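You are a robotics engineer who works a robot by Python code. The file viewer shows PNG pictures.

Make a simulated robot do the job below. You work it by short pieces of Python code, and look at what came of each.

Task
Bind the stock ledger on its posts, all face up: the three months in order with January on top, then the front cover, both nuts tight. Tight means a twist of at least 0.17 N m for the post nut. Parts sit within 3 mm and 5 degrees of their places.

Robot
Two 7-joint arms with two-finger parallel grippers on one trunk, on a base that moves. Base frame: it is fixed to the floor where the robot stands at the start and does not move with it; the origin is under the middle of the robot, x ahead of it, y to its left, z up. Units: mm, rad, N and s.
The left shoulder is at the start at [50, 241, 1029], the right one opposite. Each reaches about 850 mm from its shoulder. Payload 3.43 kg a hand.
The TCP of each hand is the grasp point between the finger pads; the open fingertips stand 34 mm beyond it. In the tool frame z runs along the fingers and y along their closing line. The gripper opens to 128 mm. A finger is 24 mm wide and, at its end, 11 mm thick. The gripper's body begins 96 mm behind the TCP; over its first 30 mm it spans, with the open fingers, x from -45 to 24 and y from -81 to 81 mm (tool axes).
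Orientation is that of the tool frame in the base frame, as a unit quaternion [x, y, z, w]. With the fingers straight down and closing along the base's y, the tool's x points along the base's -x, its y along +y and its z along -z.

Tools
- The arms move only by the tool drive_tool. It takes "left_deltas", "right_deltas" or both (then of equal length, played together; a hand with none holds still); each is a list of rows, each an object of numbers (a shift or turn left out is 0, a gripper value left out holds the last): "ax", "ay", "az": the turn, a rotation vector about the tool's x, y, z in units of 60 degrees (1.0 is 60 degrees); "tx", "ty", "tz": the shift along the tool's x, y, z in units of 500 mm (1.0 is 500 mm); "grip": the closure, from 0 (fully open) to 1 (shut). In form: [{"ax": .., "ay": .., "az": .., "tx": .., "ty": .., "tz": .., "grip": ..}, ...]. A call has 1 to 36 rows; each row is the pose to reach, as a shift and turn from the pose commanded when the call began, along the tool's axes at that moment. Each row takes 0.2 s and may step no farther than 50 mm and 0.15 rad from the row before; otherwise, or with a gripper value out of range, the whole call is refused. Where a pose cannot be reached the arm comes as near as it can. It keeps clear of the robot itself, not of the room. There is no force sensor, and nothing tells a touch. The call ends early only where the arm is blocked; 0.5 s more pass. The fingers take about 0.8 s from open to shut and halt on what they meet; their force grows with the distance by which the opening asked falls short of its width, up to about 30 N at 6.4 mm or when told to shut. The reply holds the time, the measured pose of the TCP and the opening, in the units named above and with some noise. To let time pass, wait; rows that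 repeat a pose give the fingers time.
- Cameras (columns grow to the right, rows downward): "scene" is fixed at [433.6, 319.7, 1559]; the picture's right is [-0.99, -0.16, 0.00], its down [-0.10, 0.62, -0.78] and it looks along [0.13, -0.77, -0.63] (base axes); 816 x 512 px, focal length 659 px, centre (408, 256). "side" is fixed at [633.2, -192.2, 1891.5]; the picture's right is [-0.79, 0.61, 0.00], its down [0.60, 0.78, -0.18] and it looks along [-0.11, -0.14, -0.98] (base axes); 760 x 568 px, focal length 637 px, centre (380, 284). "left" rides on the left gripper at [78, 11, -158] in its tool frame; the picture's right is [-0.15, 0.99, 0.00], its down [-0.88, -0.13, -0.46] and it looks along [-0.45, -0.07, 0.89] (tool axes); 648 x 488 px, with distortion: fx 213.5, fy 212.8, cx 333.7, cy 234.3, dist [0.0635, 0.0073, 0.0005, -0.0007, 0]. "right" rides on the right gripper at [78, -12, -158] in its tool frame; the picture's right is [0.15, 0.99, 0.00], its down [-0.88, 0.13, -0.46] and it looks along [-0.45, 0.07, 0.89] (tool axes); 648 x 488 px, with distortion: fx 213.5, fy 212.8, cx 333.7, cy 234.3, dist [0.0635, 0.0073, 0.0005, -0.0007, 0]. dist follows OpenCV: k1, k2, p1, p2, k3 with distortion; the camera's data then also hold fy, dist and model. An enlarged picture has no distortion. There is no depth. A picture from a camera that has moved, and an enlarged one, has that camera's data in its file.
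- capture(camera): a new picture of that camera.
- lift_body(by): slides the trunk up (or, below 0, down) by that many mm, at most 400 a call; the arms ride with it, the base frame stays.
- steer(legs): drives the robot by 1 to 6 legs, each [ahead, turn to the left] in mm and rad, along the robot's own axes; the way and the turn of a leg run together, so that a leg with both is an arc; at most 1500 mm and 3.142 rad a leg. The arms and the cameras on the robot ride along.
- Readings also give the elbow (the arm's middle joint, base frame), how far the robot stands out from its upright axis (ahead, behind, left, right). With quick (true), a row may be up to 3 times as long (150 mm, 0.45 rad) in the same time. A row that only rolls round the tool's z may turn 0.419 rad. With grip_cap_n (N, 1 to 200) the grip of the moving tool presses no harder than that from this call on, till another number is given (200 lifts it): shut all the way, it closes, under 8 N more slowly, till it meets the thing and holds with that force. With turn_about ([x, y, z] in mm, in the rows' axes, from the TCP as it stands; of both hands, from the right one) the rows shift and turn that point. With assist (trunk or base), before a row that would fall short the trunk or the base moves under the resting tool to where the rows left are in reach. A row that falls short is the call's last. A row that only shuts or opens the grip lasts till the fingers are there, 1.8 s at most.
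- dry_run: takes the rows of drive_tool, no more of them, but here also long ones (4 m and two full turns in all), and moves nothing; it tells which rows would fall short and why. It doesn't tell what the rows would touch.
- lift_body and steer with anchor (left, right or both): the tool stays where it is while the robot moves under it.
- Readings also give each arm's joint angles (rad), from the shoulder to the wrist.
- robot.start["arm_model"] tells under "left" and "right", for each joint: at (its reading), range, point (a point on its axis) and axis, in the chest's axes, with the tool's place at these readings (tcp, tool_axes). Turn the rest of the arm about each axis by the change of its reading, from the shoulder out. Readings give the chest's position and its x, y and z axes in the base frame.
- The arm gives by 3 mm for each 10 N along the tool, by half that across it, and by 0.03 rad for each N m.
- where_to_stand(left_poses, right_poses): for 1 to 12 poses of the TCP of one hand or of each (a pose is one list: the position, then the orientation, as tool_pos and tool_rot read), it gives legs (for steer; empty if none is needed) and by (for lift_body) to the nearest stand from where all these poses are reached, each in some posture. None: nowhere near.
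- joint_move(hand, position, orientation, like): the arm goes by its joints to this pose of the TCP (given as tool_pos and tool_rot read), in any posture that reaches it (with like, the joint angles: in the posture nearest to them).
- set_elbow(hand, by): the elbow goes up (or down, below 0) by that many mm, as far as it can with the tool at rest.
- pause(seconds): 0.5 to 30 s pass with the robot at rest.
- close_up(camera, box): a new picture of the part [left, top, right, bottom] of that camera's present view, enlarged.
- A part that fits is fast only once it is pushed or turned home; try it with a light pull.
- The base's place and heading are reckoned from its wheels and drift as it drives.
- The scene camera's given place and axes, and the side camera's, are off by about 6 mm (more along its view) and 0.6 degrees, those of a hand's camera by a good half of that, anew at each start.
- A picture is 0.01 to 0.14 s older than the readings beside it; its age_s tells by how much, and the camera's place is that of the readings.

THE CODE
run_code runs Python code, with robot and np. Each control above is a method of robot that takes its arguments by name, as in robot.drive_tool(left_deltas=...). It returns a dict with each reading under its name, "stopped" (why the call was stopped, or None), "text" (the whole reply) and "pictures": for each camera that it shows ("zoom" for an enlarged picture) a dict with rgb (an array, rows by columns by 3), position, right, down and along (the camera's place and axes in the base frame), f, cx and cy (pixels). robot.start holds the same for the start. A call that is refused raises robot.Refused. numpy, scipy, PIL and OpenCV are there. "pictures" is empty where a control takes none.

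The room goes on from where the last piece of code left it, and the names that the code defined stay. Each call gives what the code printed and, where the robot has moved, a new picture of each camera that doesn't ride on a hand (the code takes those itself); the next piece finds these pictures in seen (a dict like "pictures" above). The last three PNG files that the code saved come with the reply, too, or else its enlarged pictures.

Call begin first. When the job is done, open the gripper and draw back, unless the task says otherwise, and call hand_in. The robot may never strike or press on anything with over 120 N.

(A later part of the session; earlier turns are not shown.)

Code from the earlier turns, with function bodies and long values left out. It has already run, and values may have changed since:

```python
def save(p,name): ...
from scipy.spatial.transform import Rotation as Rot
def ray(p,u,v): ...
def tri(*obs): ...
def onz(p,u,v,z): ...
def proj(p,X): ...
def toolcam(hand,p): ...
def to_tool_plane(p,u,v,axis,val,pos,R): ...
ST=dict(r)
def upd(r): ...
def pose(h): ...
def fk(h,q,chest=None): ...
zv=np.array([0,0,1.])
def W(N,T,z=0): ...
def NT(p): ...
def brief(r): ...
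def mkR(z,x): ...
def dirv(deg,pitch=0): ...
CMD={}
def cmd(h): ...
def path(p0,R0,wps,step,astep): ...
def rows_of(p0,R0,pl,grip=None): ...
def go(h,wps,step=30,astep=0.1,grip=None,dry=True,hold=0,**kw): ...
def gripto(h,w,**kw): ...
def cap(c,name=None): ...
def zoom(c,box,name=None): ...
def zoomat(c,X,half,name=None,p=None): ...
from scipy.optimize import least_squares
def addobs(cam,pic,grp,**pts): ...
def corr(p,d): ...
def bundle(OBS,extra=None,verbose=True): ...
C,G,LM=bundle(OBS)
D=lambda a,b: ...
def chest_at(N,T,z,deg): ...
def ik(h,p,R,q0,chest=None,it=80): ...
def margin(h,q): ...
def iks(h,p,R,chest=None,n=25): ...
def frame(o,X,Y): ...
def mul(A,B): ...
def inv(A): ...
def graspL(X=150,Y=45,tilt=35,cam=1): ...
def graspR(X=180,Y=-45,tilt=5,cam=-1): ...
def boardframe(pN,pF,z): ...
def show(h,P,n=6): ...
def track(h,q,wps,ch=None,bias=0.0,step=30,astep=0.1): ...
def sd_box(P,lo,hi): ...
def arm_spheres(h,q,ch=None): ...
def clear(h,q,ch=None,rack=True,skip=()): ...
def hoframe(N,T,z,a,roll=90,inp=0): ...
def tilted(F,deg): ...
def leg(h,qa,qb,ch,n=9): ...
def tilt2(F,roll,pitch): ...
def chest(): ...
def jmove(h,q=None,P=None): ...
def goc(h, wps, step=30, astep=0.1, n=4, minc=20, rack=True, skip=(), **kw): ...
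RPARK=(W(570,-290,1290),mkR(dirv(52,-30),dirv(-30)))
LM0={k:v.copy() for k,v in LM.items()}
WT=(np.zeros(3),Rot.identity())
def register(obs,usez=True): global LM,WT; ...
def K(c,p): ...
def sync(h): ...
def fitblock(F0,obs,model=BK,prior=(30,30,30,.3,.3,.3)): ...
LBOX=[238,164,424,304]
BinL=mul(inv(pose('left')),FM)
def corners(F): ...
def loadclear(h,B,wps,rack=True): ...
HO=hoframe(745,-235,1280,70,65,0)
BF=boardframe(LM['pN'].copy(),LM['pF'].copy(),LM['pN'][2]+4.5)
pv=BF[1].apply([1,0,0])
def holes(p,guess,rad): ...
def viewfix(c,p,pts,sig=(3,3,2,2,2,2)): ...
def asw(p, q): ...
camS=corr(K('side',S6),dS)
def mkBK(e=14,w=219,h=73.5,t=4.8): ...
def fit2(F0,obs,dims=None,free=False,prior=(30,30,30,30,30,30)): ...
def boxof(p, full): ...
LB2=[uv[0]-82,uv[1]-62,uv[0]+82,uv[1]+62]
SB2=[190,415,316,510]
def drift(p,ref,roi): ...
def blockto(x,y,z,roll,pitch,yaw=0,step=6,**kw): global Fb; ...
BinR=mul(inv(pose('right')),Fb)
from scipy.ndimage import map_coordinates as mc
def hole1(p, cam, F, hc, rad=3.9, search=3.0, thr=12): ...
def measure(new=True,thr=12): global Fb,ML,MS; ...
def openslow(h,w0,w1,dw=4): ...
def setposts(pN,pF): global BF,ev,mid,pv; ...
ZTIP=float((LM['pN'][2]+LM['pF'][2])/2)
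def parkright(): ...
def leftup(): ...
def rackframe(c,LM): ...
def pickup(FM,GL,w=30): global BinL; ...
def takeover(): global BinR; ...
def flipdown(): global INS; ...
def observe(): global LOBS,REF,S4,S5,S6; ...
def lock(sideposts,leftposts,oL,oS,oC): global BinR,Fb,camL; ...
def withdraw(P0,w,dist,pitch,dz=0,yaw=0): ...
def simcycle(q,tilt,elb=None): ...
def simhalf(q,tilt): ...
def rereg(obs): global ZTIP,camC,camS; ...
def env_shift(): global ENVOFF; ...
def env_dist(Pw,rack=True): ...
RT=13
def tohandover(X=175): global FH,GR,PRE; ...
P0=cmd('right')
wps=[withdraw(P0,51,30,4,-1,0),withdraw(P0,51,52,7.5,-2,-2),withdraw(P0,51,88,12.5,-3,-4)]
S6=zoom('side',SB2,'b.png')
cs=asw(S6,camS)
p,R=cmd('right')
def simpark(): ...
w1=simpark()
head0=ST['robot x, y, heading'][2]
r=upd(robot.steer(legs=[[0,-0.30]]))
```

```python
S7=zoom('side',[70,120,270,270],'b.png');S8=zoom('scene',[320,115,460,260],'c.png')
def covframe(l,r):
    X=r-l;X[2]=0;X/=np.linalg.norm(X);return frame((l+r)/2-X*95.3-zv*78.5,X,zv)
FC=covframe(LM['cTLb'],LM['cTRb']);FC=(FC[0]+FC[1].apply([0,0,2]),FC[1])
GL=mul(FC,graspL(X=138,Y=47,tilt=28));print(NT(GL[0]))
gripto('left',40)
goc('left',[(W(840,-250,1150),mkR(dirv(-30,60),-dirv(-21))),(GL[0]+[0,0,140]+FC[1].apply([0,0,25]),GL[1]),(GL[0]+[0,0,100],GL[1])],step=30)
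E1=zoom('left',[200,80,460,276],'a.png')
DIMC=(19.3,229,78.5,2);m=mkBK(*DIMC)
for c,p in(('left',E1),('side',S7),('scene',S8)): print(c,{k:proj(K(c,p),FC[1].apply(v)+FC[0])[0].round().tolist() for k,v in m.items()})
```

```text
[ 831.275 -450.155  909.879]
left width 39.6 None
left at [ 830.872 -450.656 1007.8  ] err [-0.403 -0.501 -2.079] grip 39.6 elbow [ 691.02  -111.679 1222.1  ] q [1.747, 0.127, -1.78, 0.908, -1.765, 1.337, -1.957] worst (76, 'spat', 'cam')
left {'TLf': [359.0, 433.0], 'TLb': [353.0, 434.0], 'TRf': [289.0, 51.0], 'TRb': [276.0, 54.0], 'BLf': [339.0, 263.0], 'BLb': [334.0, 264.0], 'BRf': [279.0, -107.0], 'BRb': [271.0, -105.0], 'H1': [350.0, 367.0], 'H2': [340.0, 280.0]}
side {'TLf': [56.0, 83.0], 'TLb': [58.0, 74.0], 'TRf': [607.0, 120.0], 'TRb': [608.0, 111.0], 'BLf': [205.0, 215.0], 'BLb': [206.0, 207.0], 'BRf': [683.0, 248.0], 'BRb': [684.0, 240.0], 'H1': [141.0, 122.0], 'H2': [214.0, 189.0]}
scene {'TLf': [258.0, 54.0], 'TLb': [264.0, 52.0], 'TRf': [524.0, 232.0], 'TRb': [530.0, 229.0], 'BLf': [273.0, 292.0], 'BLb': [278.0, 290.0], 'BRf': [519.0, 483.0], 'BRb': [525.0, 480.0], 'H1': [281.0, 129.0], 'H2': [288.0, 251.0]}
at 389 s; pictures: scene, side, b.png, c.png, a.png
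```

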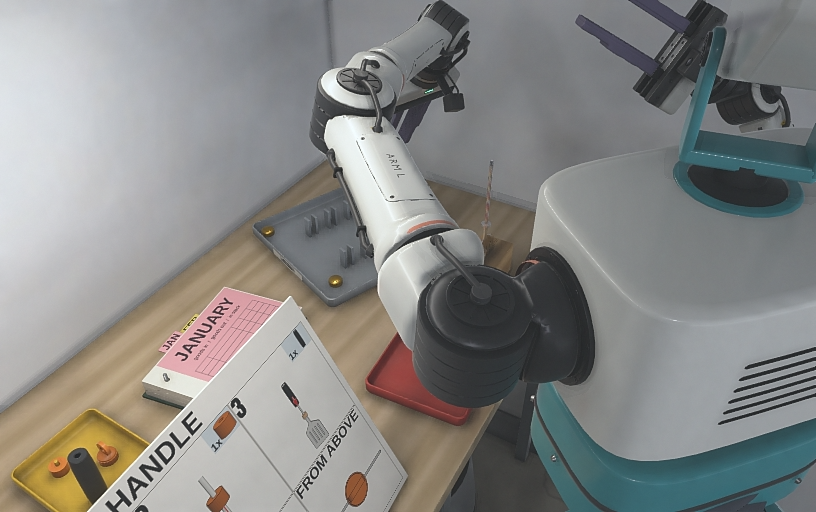

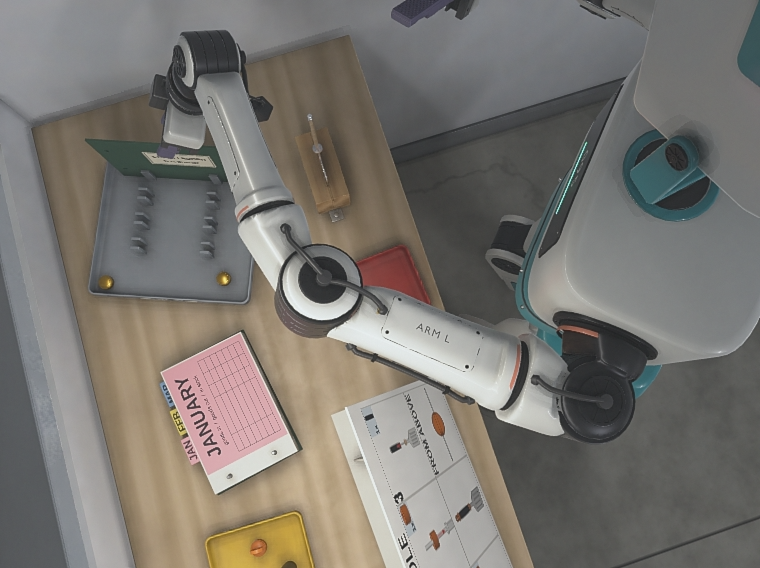

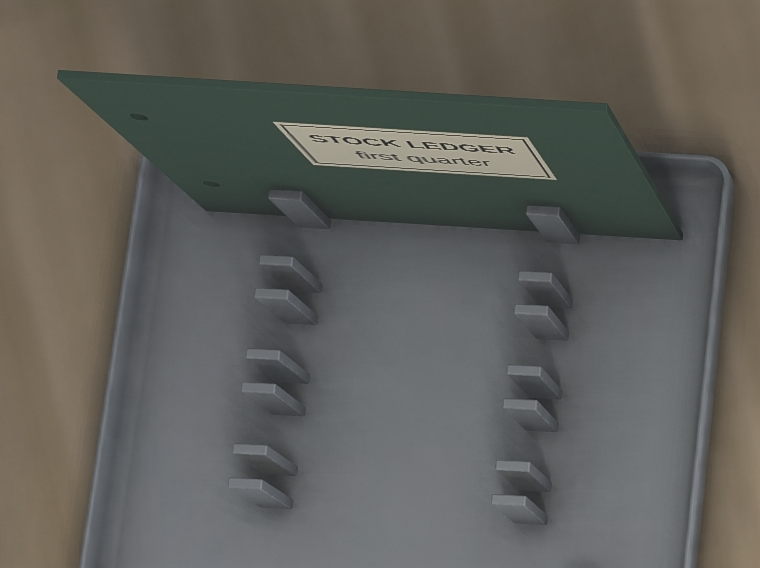

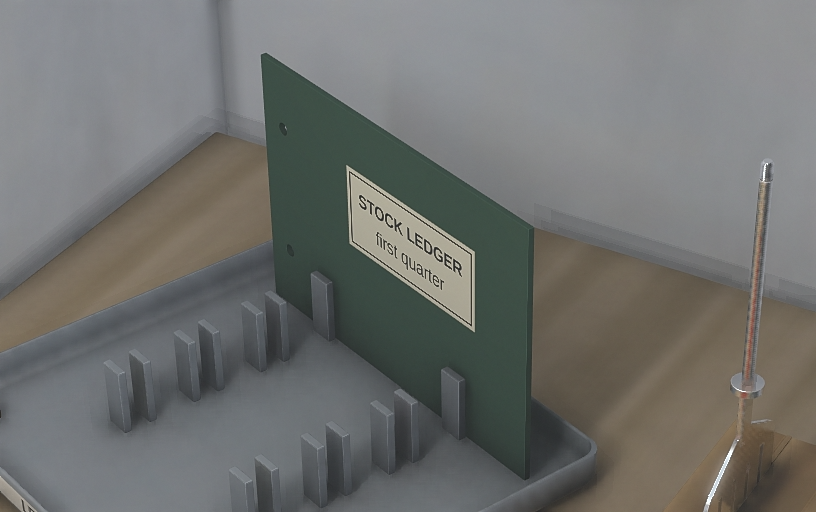

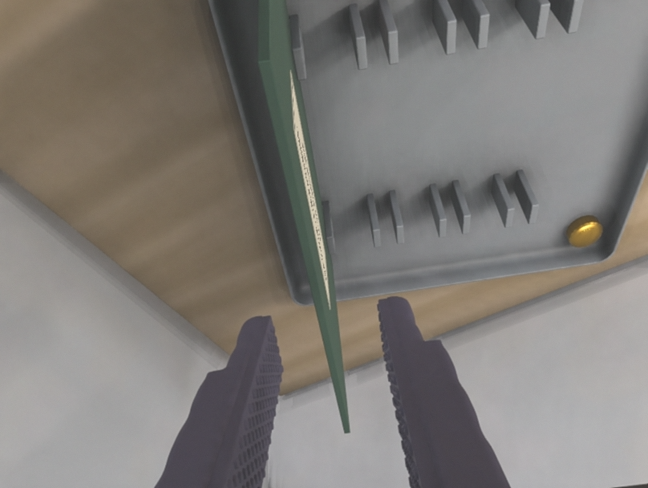

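```python
Fc=fit2(FC,[(K('side',S7),dict(TLf=(58,78),TLb=(58,70),TRb=(607,103),BLf=(207,210),BRf=(681,240),H1=(139,117),H2=(211,184))),(K('scene',S8),dict(TLf=(261,56),TLb=(266,53),TRf=(527,229),TRb=(533,227),BRf=(524,479),H1=(283,129),H2=(290,250)))],dims=DIMC,free=True)
d=mul(inv(FC),Fc);print(d[0],np.degrees(d[1].as_rotvec()),NT(Fc[1].apply([0,1,0])))
Fc2=fit2(Fc,[(K('left',E1),dict(TRb=(259,62),TRf=(272,60),TLb=(344,433),TLf=(350,432)))],dims=DIMC,prior=(4,1,5,.1,1,.1))
d=mul(inv(Fc),Fc2);print(d[0],np.degrees(d[1].as_rotvec()))
FM=Fc2;GL=mul(FM,graspL(X=138,Y=47,tilt=28))
sync('left');go('left',(GL[0]+[0,0,80],GL[1]),step=10)
E1=zoom('left',[200,80,460,276],'a.png');print({k:proj(K('left',E1),FM[1].apply(m[k])+FM[0])[0].round().tolist() for k in('TRb','TRf','TLb','TLf')})
qs=track('left',np.array(ST['left_joint angles']),[GL]);print(qs[-1],clear('left',qs[-1],rack=False))
```

```text
rel to posts [556.33 -26.19  30.76] [ 51.01 -92.04 -91.72] dims [ 17.5 228.2  78.1   1.9] res [-0.6  0.6  0.7  0.2 -1.   0.3 -0.3  0.5  0.6 -0.4 -0.7 -0.2  0.7 -0.1 -0.  -0.9  0.6  0.1  0.4  0.6  0.2  0.  -0.4  0.2  0.1 -0.5  0.5  0.3]
[-2.269 -1.582 -2.727] [0.057 0.281 0.258] [ 0.005 -0.001  1.   ]
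rel to posts [558.48 -28.14  29.95] [ 50.82 -92.23 -91.91] dims [ 19.3 229.   78.5   2. ] res [-0.1  0.1  0.  -0.2  0.1  0.2  0.2  0.4]
[ 0.525 -0.812 -2.853] [-0.001 -0.281  0.003]
left at [ 831.427 -455.232  989.8  ] err [0.438 0.791 1.681] [-0.001 -0.    -0.001] grip 39.6 elbow [ 690.665 -114.88  1210.4  ] q [1.714, 0.105, -1.789, 0.873, -1.778, 1.306, -1.957]
{'TRb': [269.0, 84.0], 'TRf': [284.0, 82.0], 'TLb': [352.0, 458.0], 'TLf': [359.0, 457.0]}
[ 1.585  0.092 -1.844  0.855 -1.845  1.185 -1.898] (34, 'spat', 'cam')
at 390 s; pictures: scene, side, a.png
```

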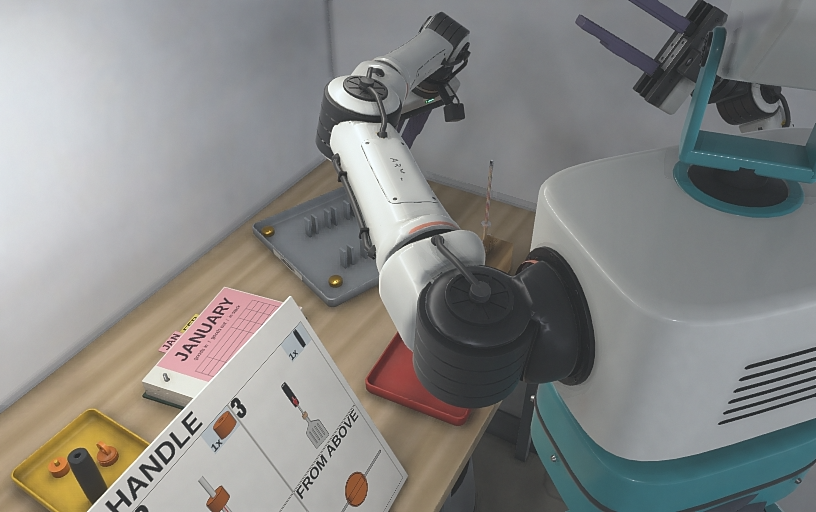

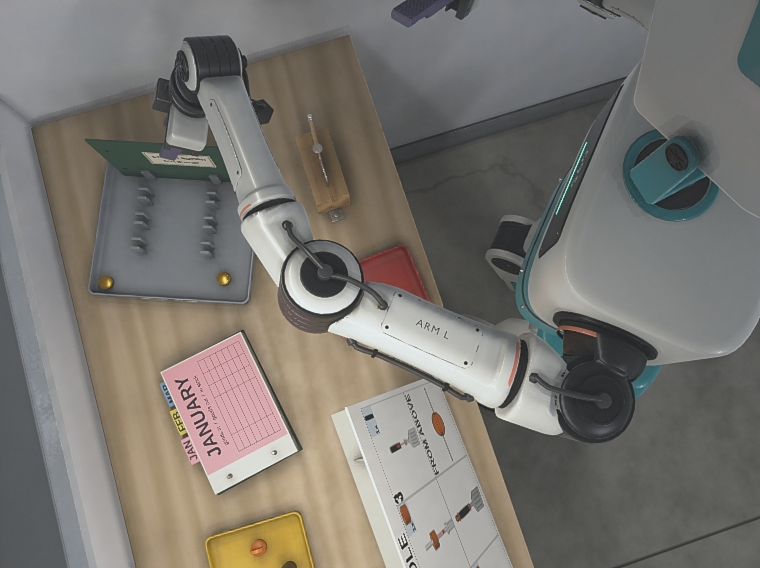

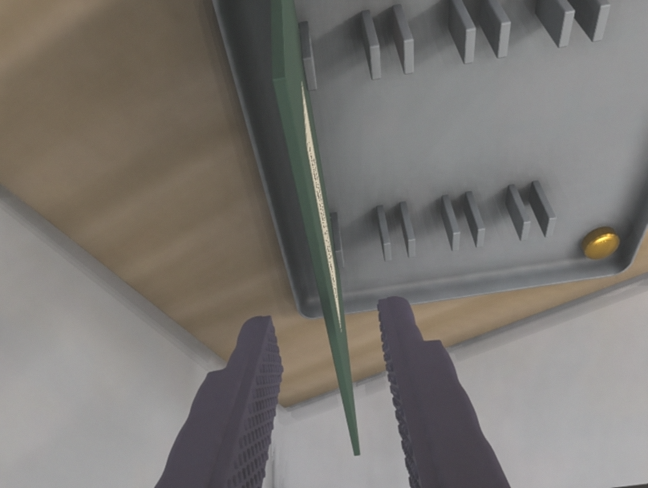

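```python
DIM=(17.7,228.3,78.2,2.0)
FM=(FM[0]+FM[1].apply([0,0,0.8]),FM[1]);GL=mul(FM,graspL(X=138,Y=47,tilt=28))
pickup(FM,GL,w=26)
```

```text
left width 25.9 None
left at [ 833.219 -456.402  909.5  ] err [ 1.925 -1.119  1.381] [ 0.001 -0.003 -0.001] grip 25.9 elbow [ 689.213 -122.18  1171.7  ] q [1.587, 0.096, -1.845, 0.862, -1.847, 1.187, -1.895]
left width 3.6 None
width 3.6
left at [ 831.765 -452.885  924.3  ] err [0.471 2.398 1.181] [-0.003  0.    -0.002] grip 3.6 elbow [ 692.314 -120.449 1185.3  ] q [1.613, 0.103, -1.834, 0.876, -1.834, 1.211, -1.901]
left at [ 833.263 -455.326  964.9  ] err [ 1.969 -0.043  1.781] [-0.003  0.    -0.002] grip 3.6 elbow [ 691.265 -118.38  1200.1  ] q [1.676, 0.106, -1.805, 0.88, -1.799, 1.272, -1.934]
at 397 s; pictures: scene, side, a.png, b.png
```

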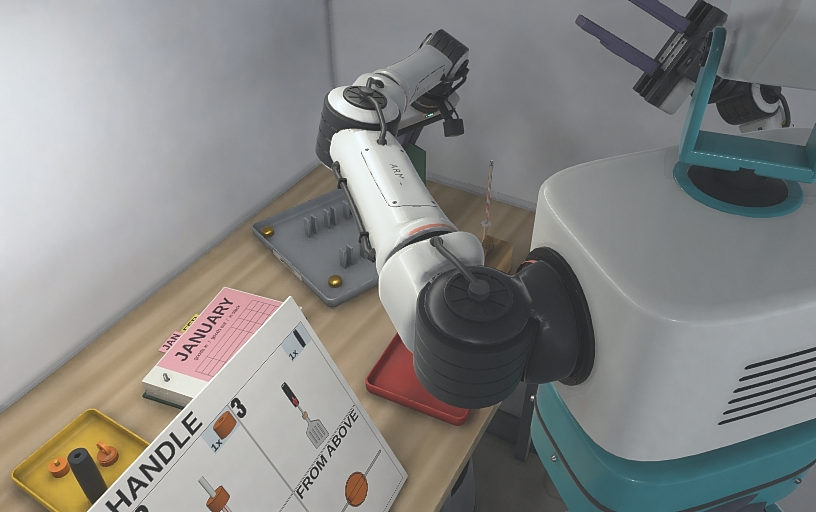

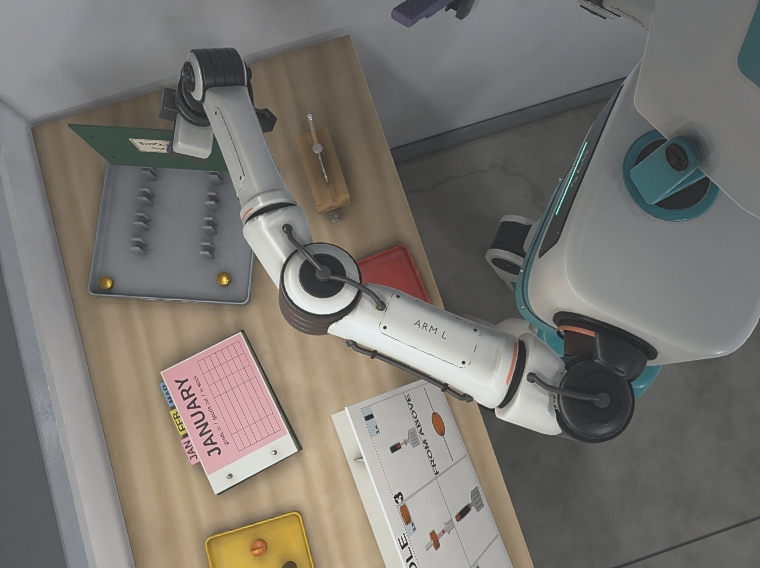

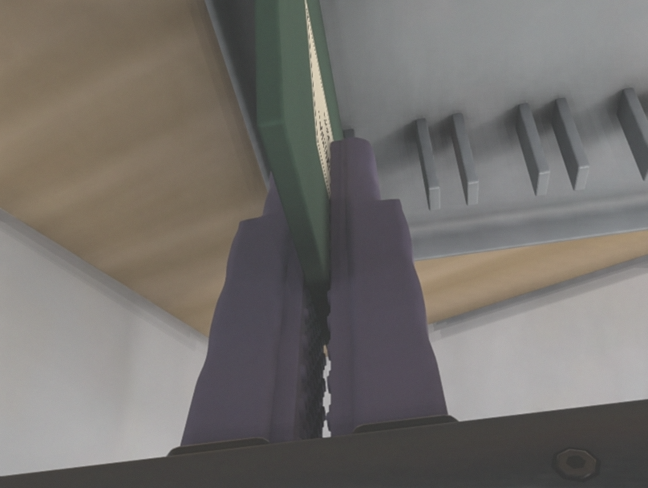

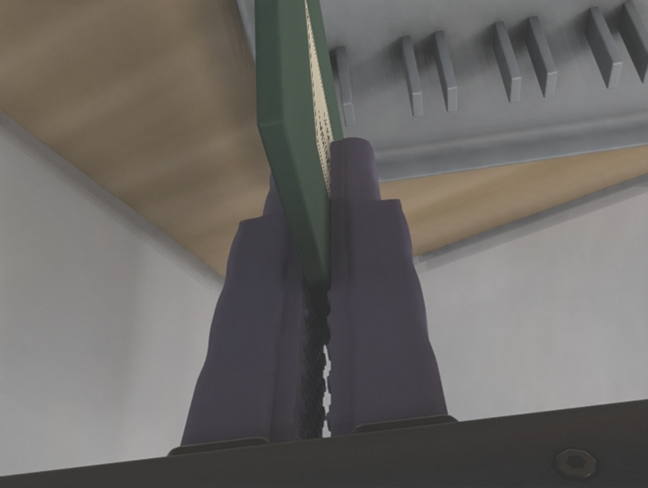

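```python
p,R=cmd('left')
goc('left',[(p+W(0,20,130),R),(W(775,-430,1200),Rot.from_rotvec(-0.15*zv)*R)],step=22)
r=upd(robot.steer(legs=[[0,head0-ST['robot x, y, heading'][2]]]));CMD.clear();brief(r);print(np.degrees(ST['robot x, y, heading'][2])+19.45)
HOc=(HO[0]+HO[1].apply([-5,0,0]),HO[1])
HL=mul(HOc,inv(BinL));wp=[HL]
c=loadclear('left',BinL,wp,rack=False);print(c)
qs=track('left',np.array(ST['left_joint angles']),wp);print(qs[-1],min(clear('left',q) for q in qs))
```

```text
left at [ 775.526 -429.37  1203.   ] err [0.526 0.63  3.   ] grip 3.6 elbow [ 672.406  -89.3   1316.   ] q [2.056, 0.129, -1.618, 0.925, -1.606, 1.614, -2.157] worst (116, 'spat', 'cam')
stopped: None | clock 402.2 | base [218.3, -137.1, -0.78] chest [221.6, -138.2, 1173.4]
left NT [ 866.128 -248.373 1202.6  ] grip 3.6 elbow [ 659.67   44.07 1315.8 ] q [2.056, 0.131, -1.616, 0.927, -1.604, 1.614, -2.159]
right NT [ 572.326 -287.006 1288.9  ] grip 39.9 elbow [ 246.029 -517.722  958.1  ] q [0.499, 0.632, -0.223, 2.267, -0.925, 0.494, 0.841]
-25.240708020204213
(113, 'other arm')
[ 1.808  0.911 -1.131  1.61  -1.199  1.007 -1.932] (114, 'sign', 'elbow')
at 402 s; pictures: scene, side
```

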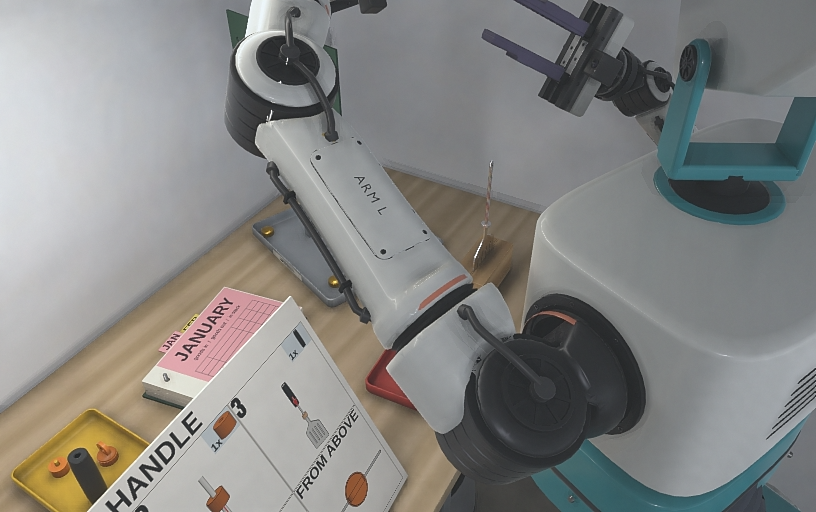

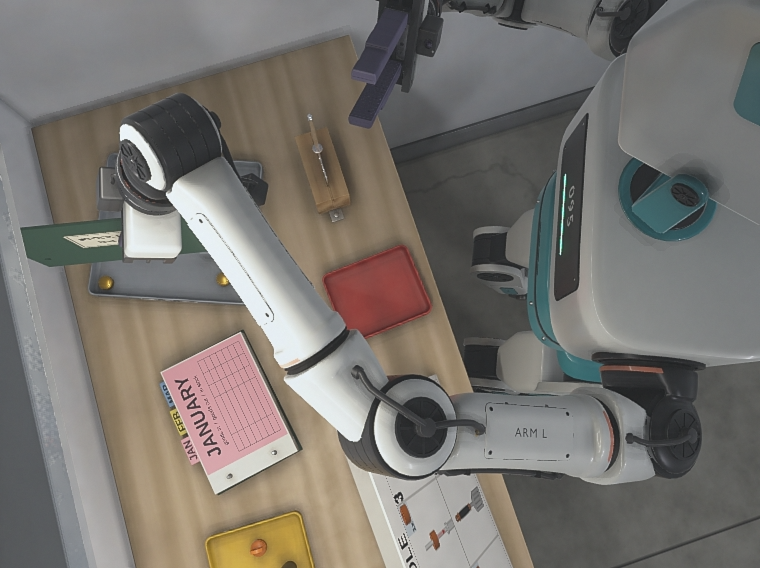

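```python
goc('left',wp,step=22,astep=0.08,n=5,rack=False)
E=zoom('left',LBOX,'a.png')
sync('right');FH=mul(pose('left'),BinL);GR=mul(FH,graspR(X=181,Y=-50,tilt=RT))
PRE=(GR[0]-GR[1].apply([0,0,90]),GR[1])
goc('right',[(PRE[0]+W(-50,0,0),PRE[1]),PRE],step=22,astep=0.08)
F2=zoom('right',[200,100,460,296],'b.png');m=mkBK(*DIM)
print({k:proj(K('right',F2),FH[1].apply(m[k])+FH[0])[0].round().tolist() for k in('BRf','BRb')})
```

```text
left at [ 818.467 -171.666 1318.1  ] err [ 0.504 -1.415  0.192] grip 3.6 elbow [ 682.298  264.694 1226.3  ] q [1.796, 0.897, -1.107, 1.599, -1.21, 1.025, -1.93] worst (112, 'sign', 'elbow')
right at [ 698.18  -308.846 1243.3  ] err [-2.781  0.54   2.195] grip 39.9 elbow [ 330.029 -494.316  972.7  ] q [0.726, 0.422, -0.367, 1.737, -0.881, 0.784, 0.625] worst (71, 'wallR', 'elbow')
{'BRf': [337.0, 309.0], 'BRb': [328.0, 308.0]}
at 409 s; pictures: scene, side, a.png, b.png
```

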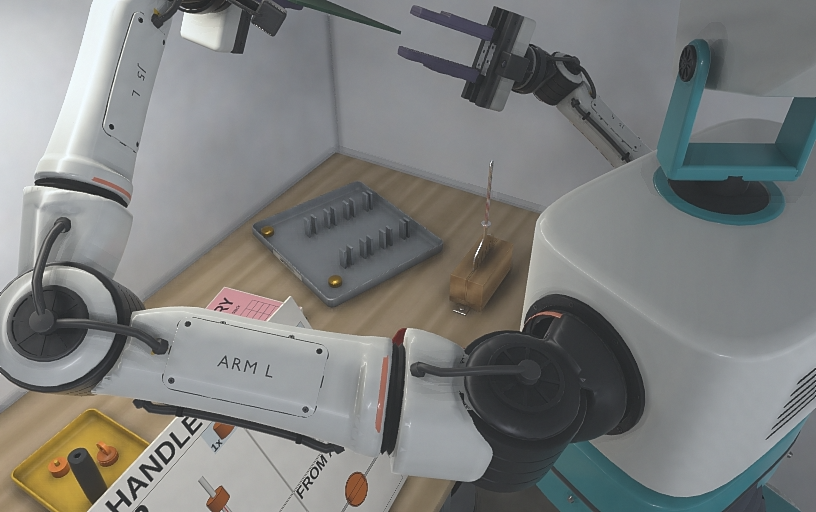

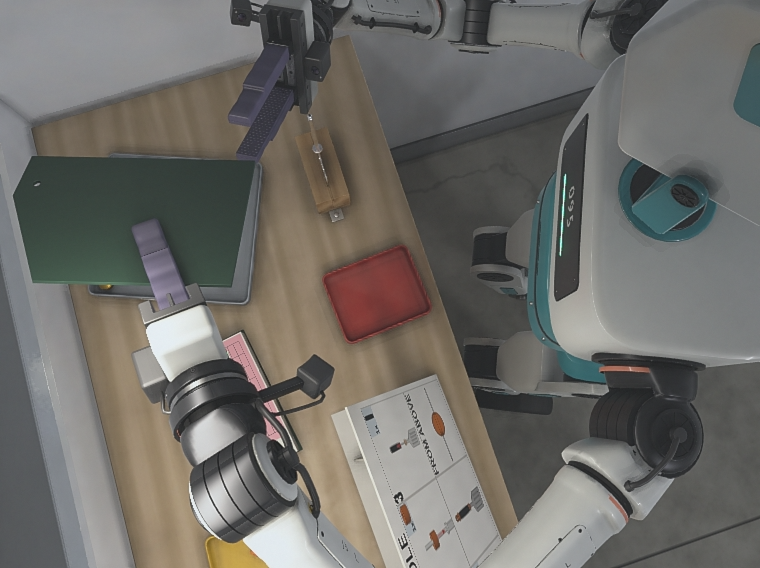

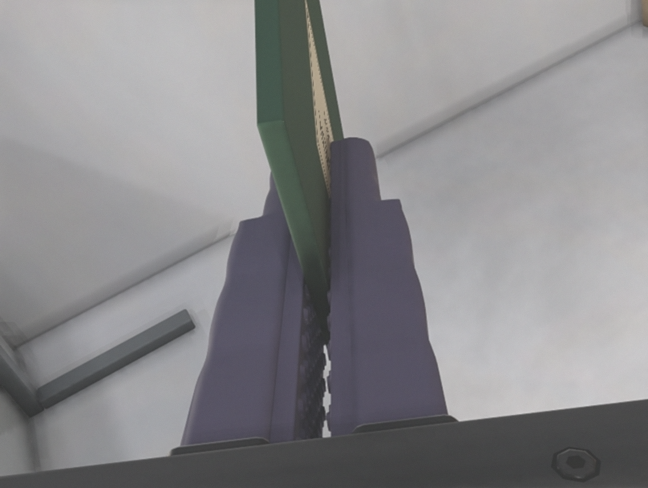

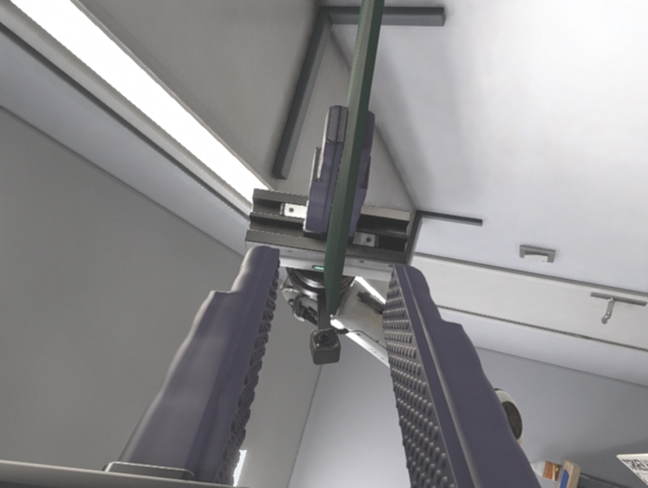

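```python
takeover()
assert 2<ST['right_grip_width']<6
gripto('left',20);upd(robot.pause(seconds=0.5));E14=zoom('left',[200,100,460,296],'b.png')
g=inv(BinR);q=np.array(ST['right_joint angles']);I=mul(tilt2(BF,6,2),g);IF=mul(mul(BF,(np.array([0,0,-10.]),Rot.from_rotvec(np.radians([-2,-8.5,0])))),g)
qs=track('right',q,[(W(830,-160,1220),mkR(dirv(40),-zv)),(I[0]+W(-10,0,230),I[1]),(I[0]+[0,0,35]+25*pv,I[1])]);print('flip',qs[-1].round(2),min(clear('right',x) for x in qs),qs[:,6].max().round(2));q=qs[-1]
qs=track('right',q,[(IF[0]+[0,0,20],IF[1]),IF],step=5);print('ins',qs[-1].round(2),min(clear('right',x,skip=('table',)) for x in qs),NT(fk('right',qs[-1])[2][3]).round(),NT(IF[0]))
```

```text
right at [ 747.066 -243.966 1280.1  ] err [-0.37  -2.182  1.981] [ 0.004  0.004 -0.002] grip 39.9 elbow [ 389.112 -471.225  998.1  ] q [0.902, 0.279, -0.52, 1.646, -1.009, 0.642, 0.703]
TCP in block [180.654 -51.283  -3.055]
right at [ 748.83  -241.752 1275.9  ] err [ 0.948 -1.184  0.548] [ 0.004  0.004 -0.002] grip 39.9 elbow [ 390.92  -467.936  998.   ] q [0.899, 0.274, -0.522, 1.642, -1.009, 0.642, 0.695]
right width 3.6 None
right width 3.6
left width 19.7 None
flip [ 0.67  0.02 -1.04  1.14 -0.75 -0.05  2.81] (22, 'blk', 'fore') 2.84
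ins [ 0.53 -0.13 -0.84  1.01 -0.92  0.06  2.67] (17, 'red', 'cam') [ 372. -317.  917.] [ 871.667 -134.972  852.153]
at 415 s; pictures: scene, side, a.png, b.png
```

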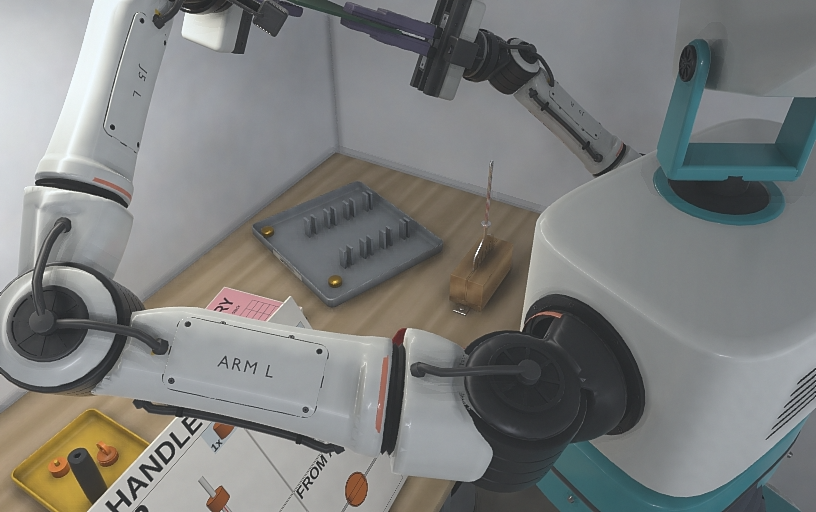

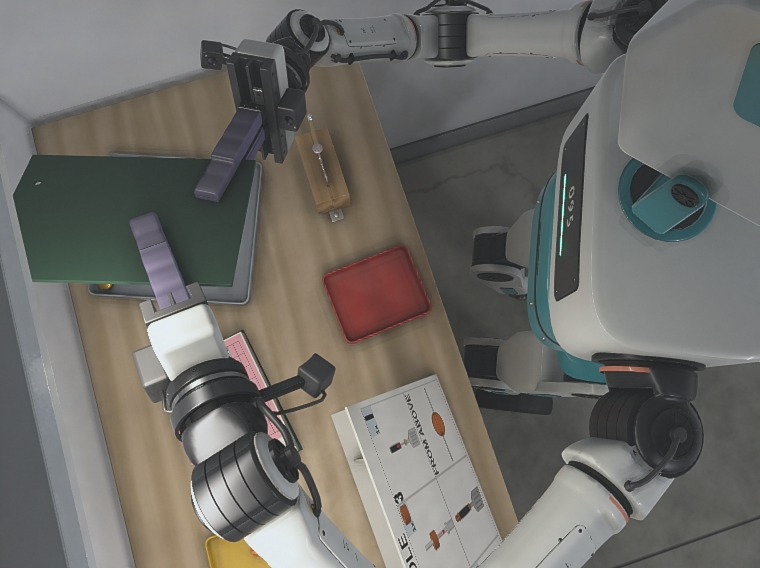

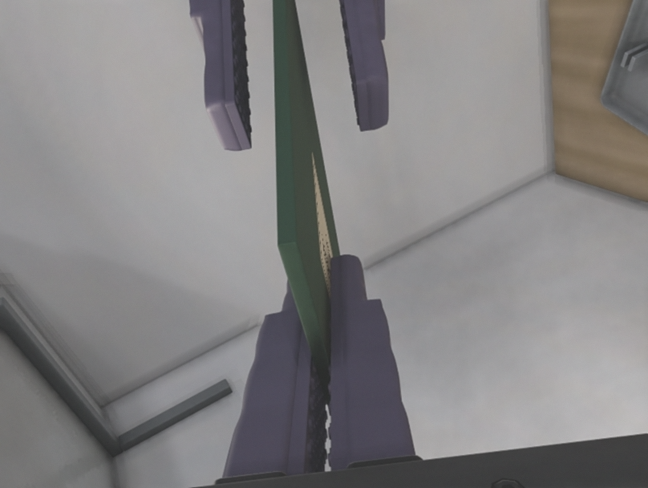

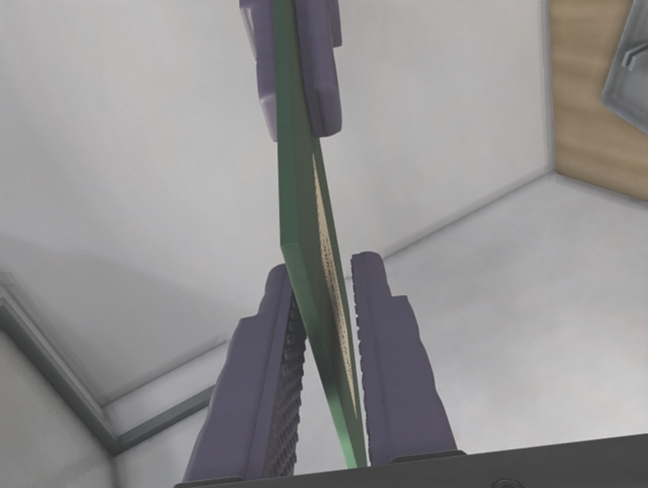

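```python
flipdown()
p,R=cmd('right');go('right',(p+7*pv,R),step=5)
observe()
```

```text
left width 55.5 None
left at [ 789.185   88.745 1270.8  ] err [-0.815 -1.255  0.8  ] grip 55.5 elbow [ 614.542  361.667 1230.3  ] q [2.021, 1.264, -1.093, 1.686, -1.23, 1.822, -2.166] worst (120, 'sign', 'elbow')
(82, 'sign')
right at [ 862.199 -137.239 1085.1  ] err [ 0.469 -1.088  0.638] grip 3.6 elbow [ 444.972 -446.515 1056.1  ] q [1.175, 0.166, -1.314, 1.581, 0.049, -0.55, 2.578] worst (46, 'wallR', 'elbow')
right at [ 875.272 -162.847  890.8  ] err [-0.644 -2.05   1.338] grip 3.6 elbow [ 381.69  -371.824  931.8  ] q [0.665, 0.023, -1.018, 1.154, -0.4, -0.051, 2.438] worst (21, 'blk', 'fore')
right at [ 877.043 -169.964  889.2  ] err [-0.045 -2.265 -0.262] [ 0.001 -0.001 -0.002] grip 3.6 elbow [ 385.662 -376.466  936.3  ] q [0.672, 0.03, -1.016, 1.143, -0.393, -0.035, 2.44]
left width 127.6 None
left at [965.858  49.429 946.5  ] err [-1.203 -0.842  1.5  ] grip 127.6 elbow [ 707.298  201.407 1170.6  ] q [1.553, 0.702, -1.487, 0.864, -1.628, 1.621, -2.372] worst (51, 'sign', 'elbow')
left {'H1': [199.0, 429.0], 'H2': [129.0, 88.0], 'TLf': [284.0, 545.0], 'TRf': [-491.0, 684.0], 'BRf': [-949.0, 28.0]} {'pN': [276.8, 86.6], 'pF': [319.0, 385.3]}
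side {'H1': [138.0, 270.0], 'H2': [415.0, 122.0], 'TLf': [35.0, 403.0], 'TRf': [-358.0, -386.0], 'BRf': [181.0, -665.0]} {'pN': [499.4, 227.7], 'pF': [230.4, 373.2]}
scene {'H1': [276.0, 315.0], 'H2': [408.0, 350.0], 'TLf': [195.0, 324.0], 'TRf': [422.0, 36.0], 'BRf': [655.0, 85.0]} {'pN': [386.8, 452.7], 'pF': [253.6, 412.2]}
at 442 s; pictures: scene, side, c.png, a.png, b.png
```

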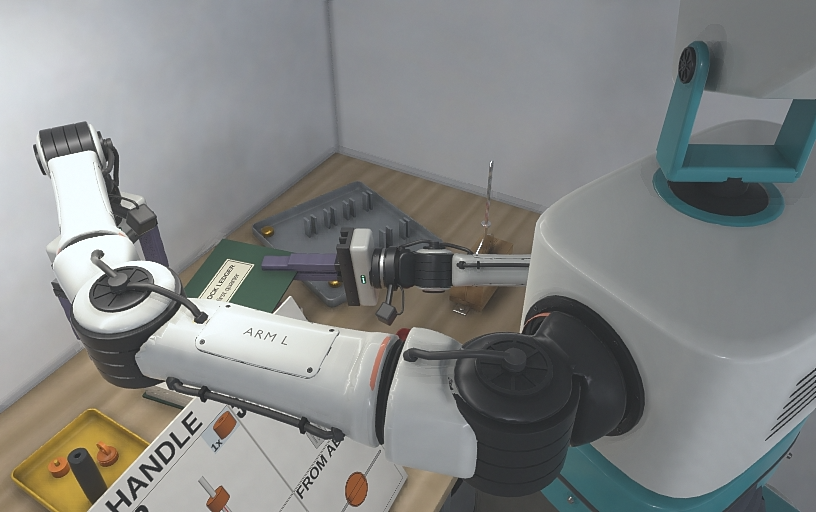

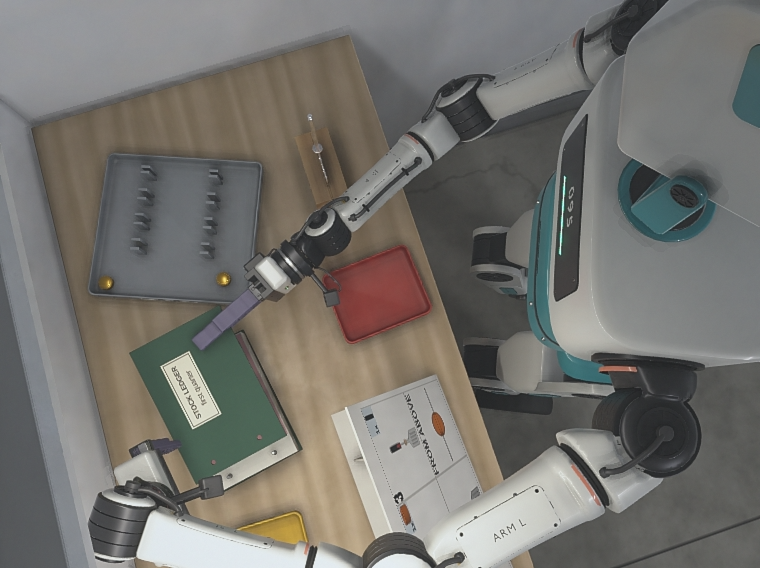

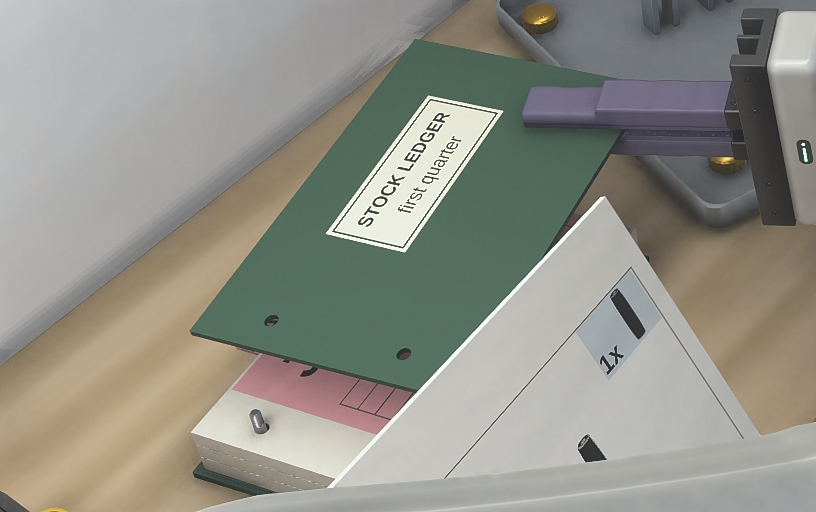

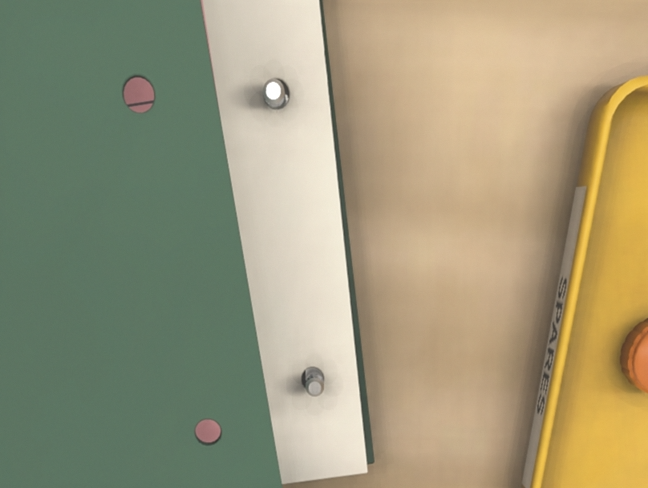

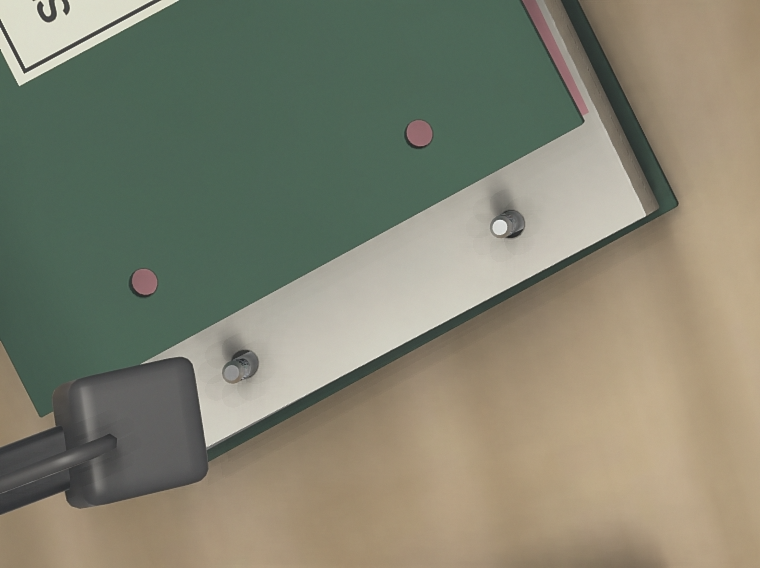

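```python
def hole1(p,cam,F,hc,rad=3.7,search=3.0,thr=12):
    g=p['rgb'].astype(float);c=np.array(hc,float);A=np.linspace(0,2*np.pi,60,endpoint=False)
    for it in range(4):
        P=[]
        for a in A:
            rr=np.linspace(rad+(search if it<2 else 1.5),rad*0.3,70);L=c+np.stack([rr*np.cos(a),rr*np.sin(a),0*rr],1)
            uv=proj(cam,F[1].apply(L)+F[0]);pr=np.stack([mc(g[...,k],[uv[:,1],uv[:,0]],order=1,mode='nearest') for k in range(3)],1)
            dv=np.linalg.norm(pr-np.median(pr[:6],0),axis=1)
            if dv.max()<25: continue
            P.append(L[np.argmax(dv>20),:2])
        P=np.array(P)
        s=least_squares(lambda x:np.linalg.norm(P-x,axis=1)-rad,c[:2],loss='cauchy',f_scale=0.2);c[:2]=s.x
    e=np.linalg.norm(P-c[:2],axis=1)
    return tuple(proj(cam,F[1].apply(c)+F[0])[0].round(1)),round(float(np.median(e)),2),int((np.abs(e-rad)<0.3).sum())
lock([(500,227.5),(231,373)],[(273,90),(315,388)],dict(H2=(138.5,93.5),H1=(208,432)),dict(H2=(418.5,134),H1=(143.5,282),BLf=(583,124),TLf=(41,417)),dict(H1=(271,321),H2=(403,354),TLf=(191,330),TRf=(416,39)))
rel=measure()
blockto(-0.3,0,10,8,1.8);rel=measure()
blockto(-0.3,0,2,8,1.8,step=3);rel=measure()
```

```text
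posts [853.183  40.061 826.041] [932.014  53.448 826.041] span 79.96 angle 9.64
viewfix left [ 1.1  -0.74 -0.23  0.12  0.25 -0.2 ] [-0.2  0.   0.3 -0. ]
rel to posts [30.85  0.63 33.5 ] [-2.18 -6.45  0.02] dims [ 17.7 228.3  78.2   2. ] res [-0.5 -0.8  0.  -0.1  0.8 -0.1 -0.8  0.5 -0.9  0.3  0.  -1.5 -0.5 -0.4  0.   1.3 -1.6  0.5 -0.5  0.2]
TCP in block [181.278 -53.132   2.586]
drift [-0. -0.] 1.0 holes [(3.78, 60), (3.78, 60), (3.78, 60), (3.78, 60)]
rel [30.81  0.66 34.01] [-2.09 -6.45  0.04] vs hand [0.  0.  0.5 0.1 0.  0. ] res [-0.5  0.2  0.2 -0.4  0.1  0.7 -0.  -0.3]
right at [ 872.433 -138.291  870.1  ] err [ 1.462 -1.852  0.114] [ 0.002 -0.001  0.   ] grip 3.6 elbow [ 377.841 -340.201  921.9  ] q [0.592, -0.066, -0.948, 1.089, -0.466, -0.016, 2.353]
drift [0.  0.1] 1.0 holes [(3.83, 60), (3.78, 57), (3.78, 60), (3.77, 57)]
rel [-0.02  0.73 11.54] [-1.97 -7.82  0.  ] vs hand [ 0.3 -0.6  1.   0.   0.  -0.1] res [-0.7  0.3  0.4 -0.8  0.1  0.8 -0.3 -0.3]
right at [ 871.901 -138.585  861.3  ] err [ 1.752 -2.365  0.464] [-0.001 -0.003 -0.007] grip 3.6 elbow [ 371.488 -333.324  918.1  ] q [0.564, -0.087, -0.906, 1.056, -0.494, 0.026, 2.316]
drift [-0. -0.] 1.0 holes [(3.83, 60), (3.83, 60), (3.78, 60), (3.78, 60)]
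rel [-0.07 -0.11  2.02] [-1.55 -8.39 -0.  ] vs hand [-0.1 -1.1  1.8  0.1 -0.  -0.1] res [-1.1  0.2  0.3  0.3  0.2  1.1  0.4 -0.5]
at 444 s; pictures: scene, side, a.png, b.png
```

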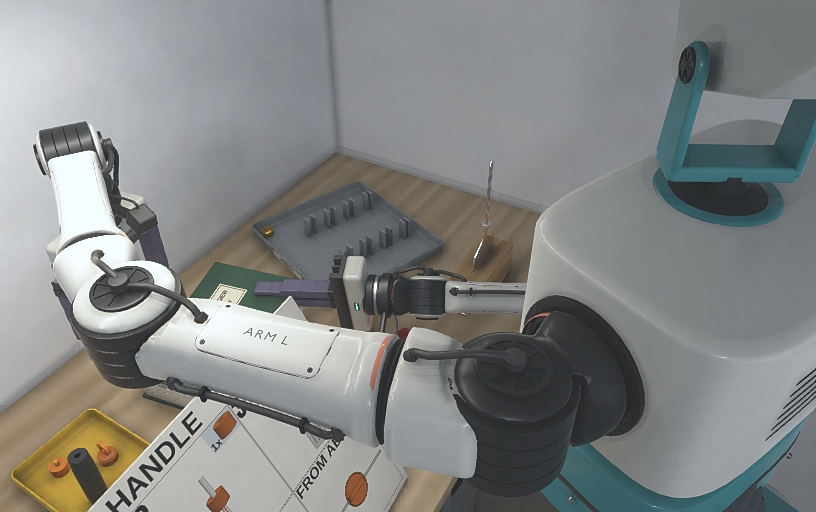

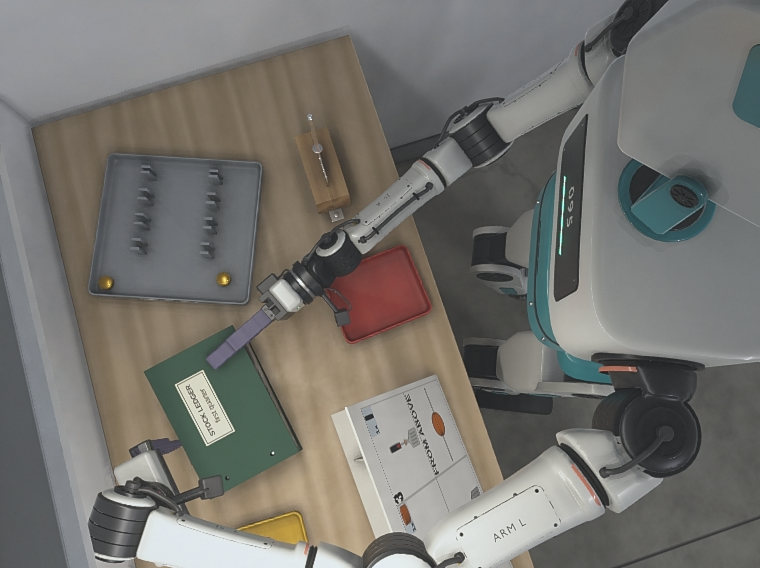

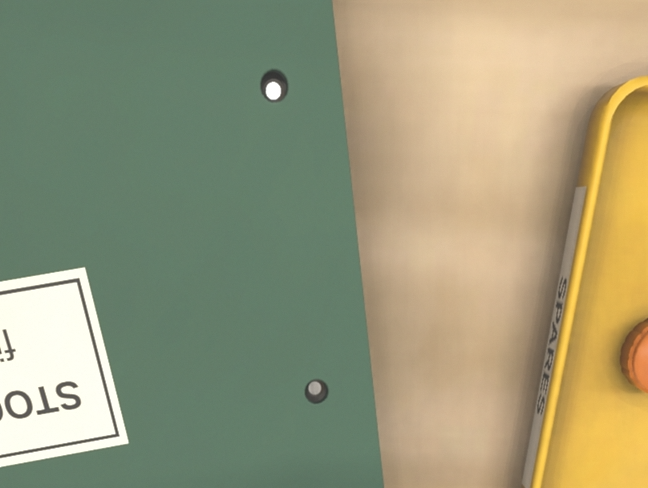

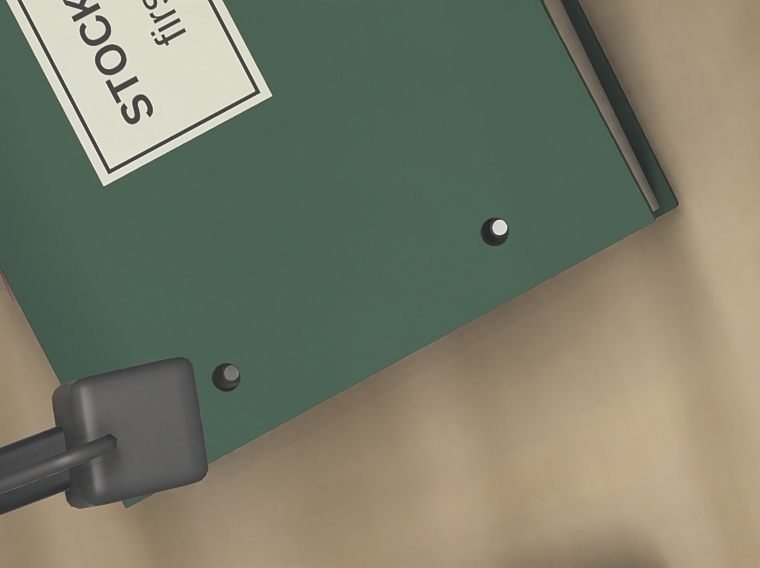

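```python
blockto(-0.2,0,-4.5,8.3,1.6,step=2);rel=measure()
dz=848.5-pose('right')[0][2];blockto(0,0,rel[0][2]+dz,8.3,1.6,step=2)
ML=zoom('left',LB2,'a.png');MS=zoom('side',SB2,'b.png');F8=cap('right','c.png')
```

```text
right at [ 871.346 -137.615  855.3  ] err [ 1.079 -1.505  1.209] [-0.001 -0.003 -0.005] grip 3.6 elbow [ 374.721 -324.759  917.2  ] q [0.552, -0.105, -0.88, 1.026, -0.504, 0.054, 2.299]
drift [-0.1 -0.3] 1.0 holes [(3.78, 60), (3.83, 60), (3.78, 60), (3.78, 60)]
rel [ 0.02  0.2  -4.69] [-1.58 -8.16 -0.02] vs hand [ 0.9 -0.4  0.2  0.1  0.  -0.1] res [-1.1  0.1  0.3 -0.1  0.   1.3  0.2 -0.3]
right at [ 871.324 -138.153  849.   ] err [ 1.191 -2.086  1.267] [-0.002 -0.003 -0.006] grip 3.6 elbow [ 371.242 -317.609  917.4  ] q [0.539, -0.119, -0.859, 1.002, -0.511, 0.079, 2.278]
at 447 s; pictures: scene, side, a.png, b.png, c.png
```

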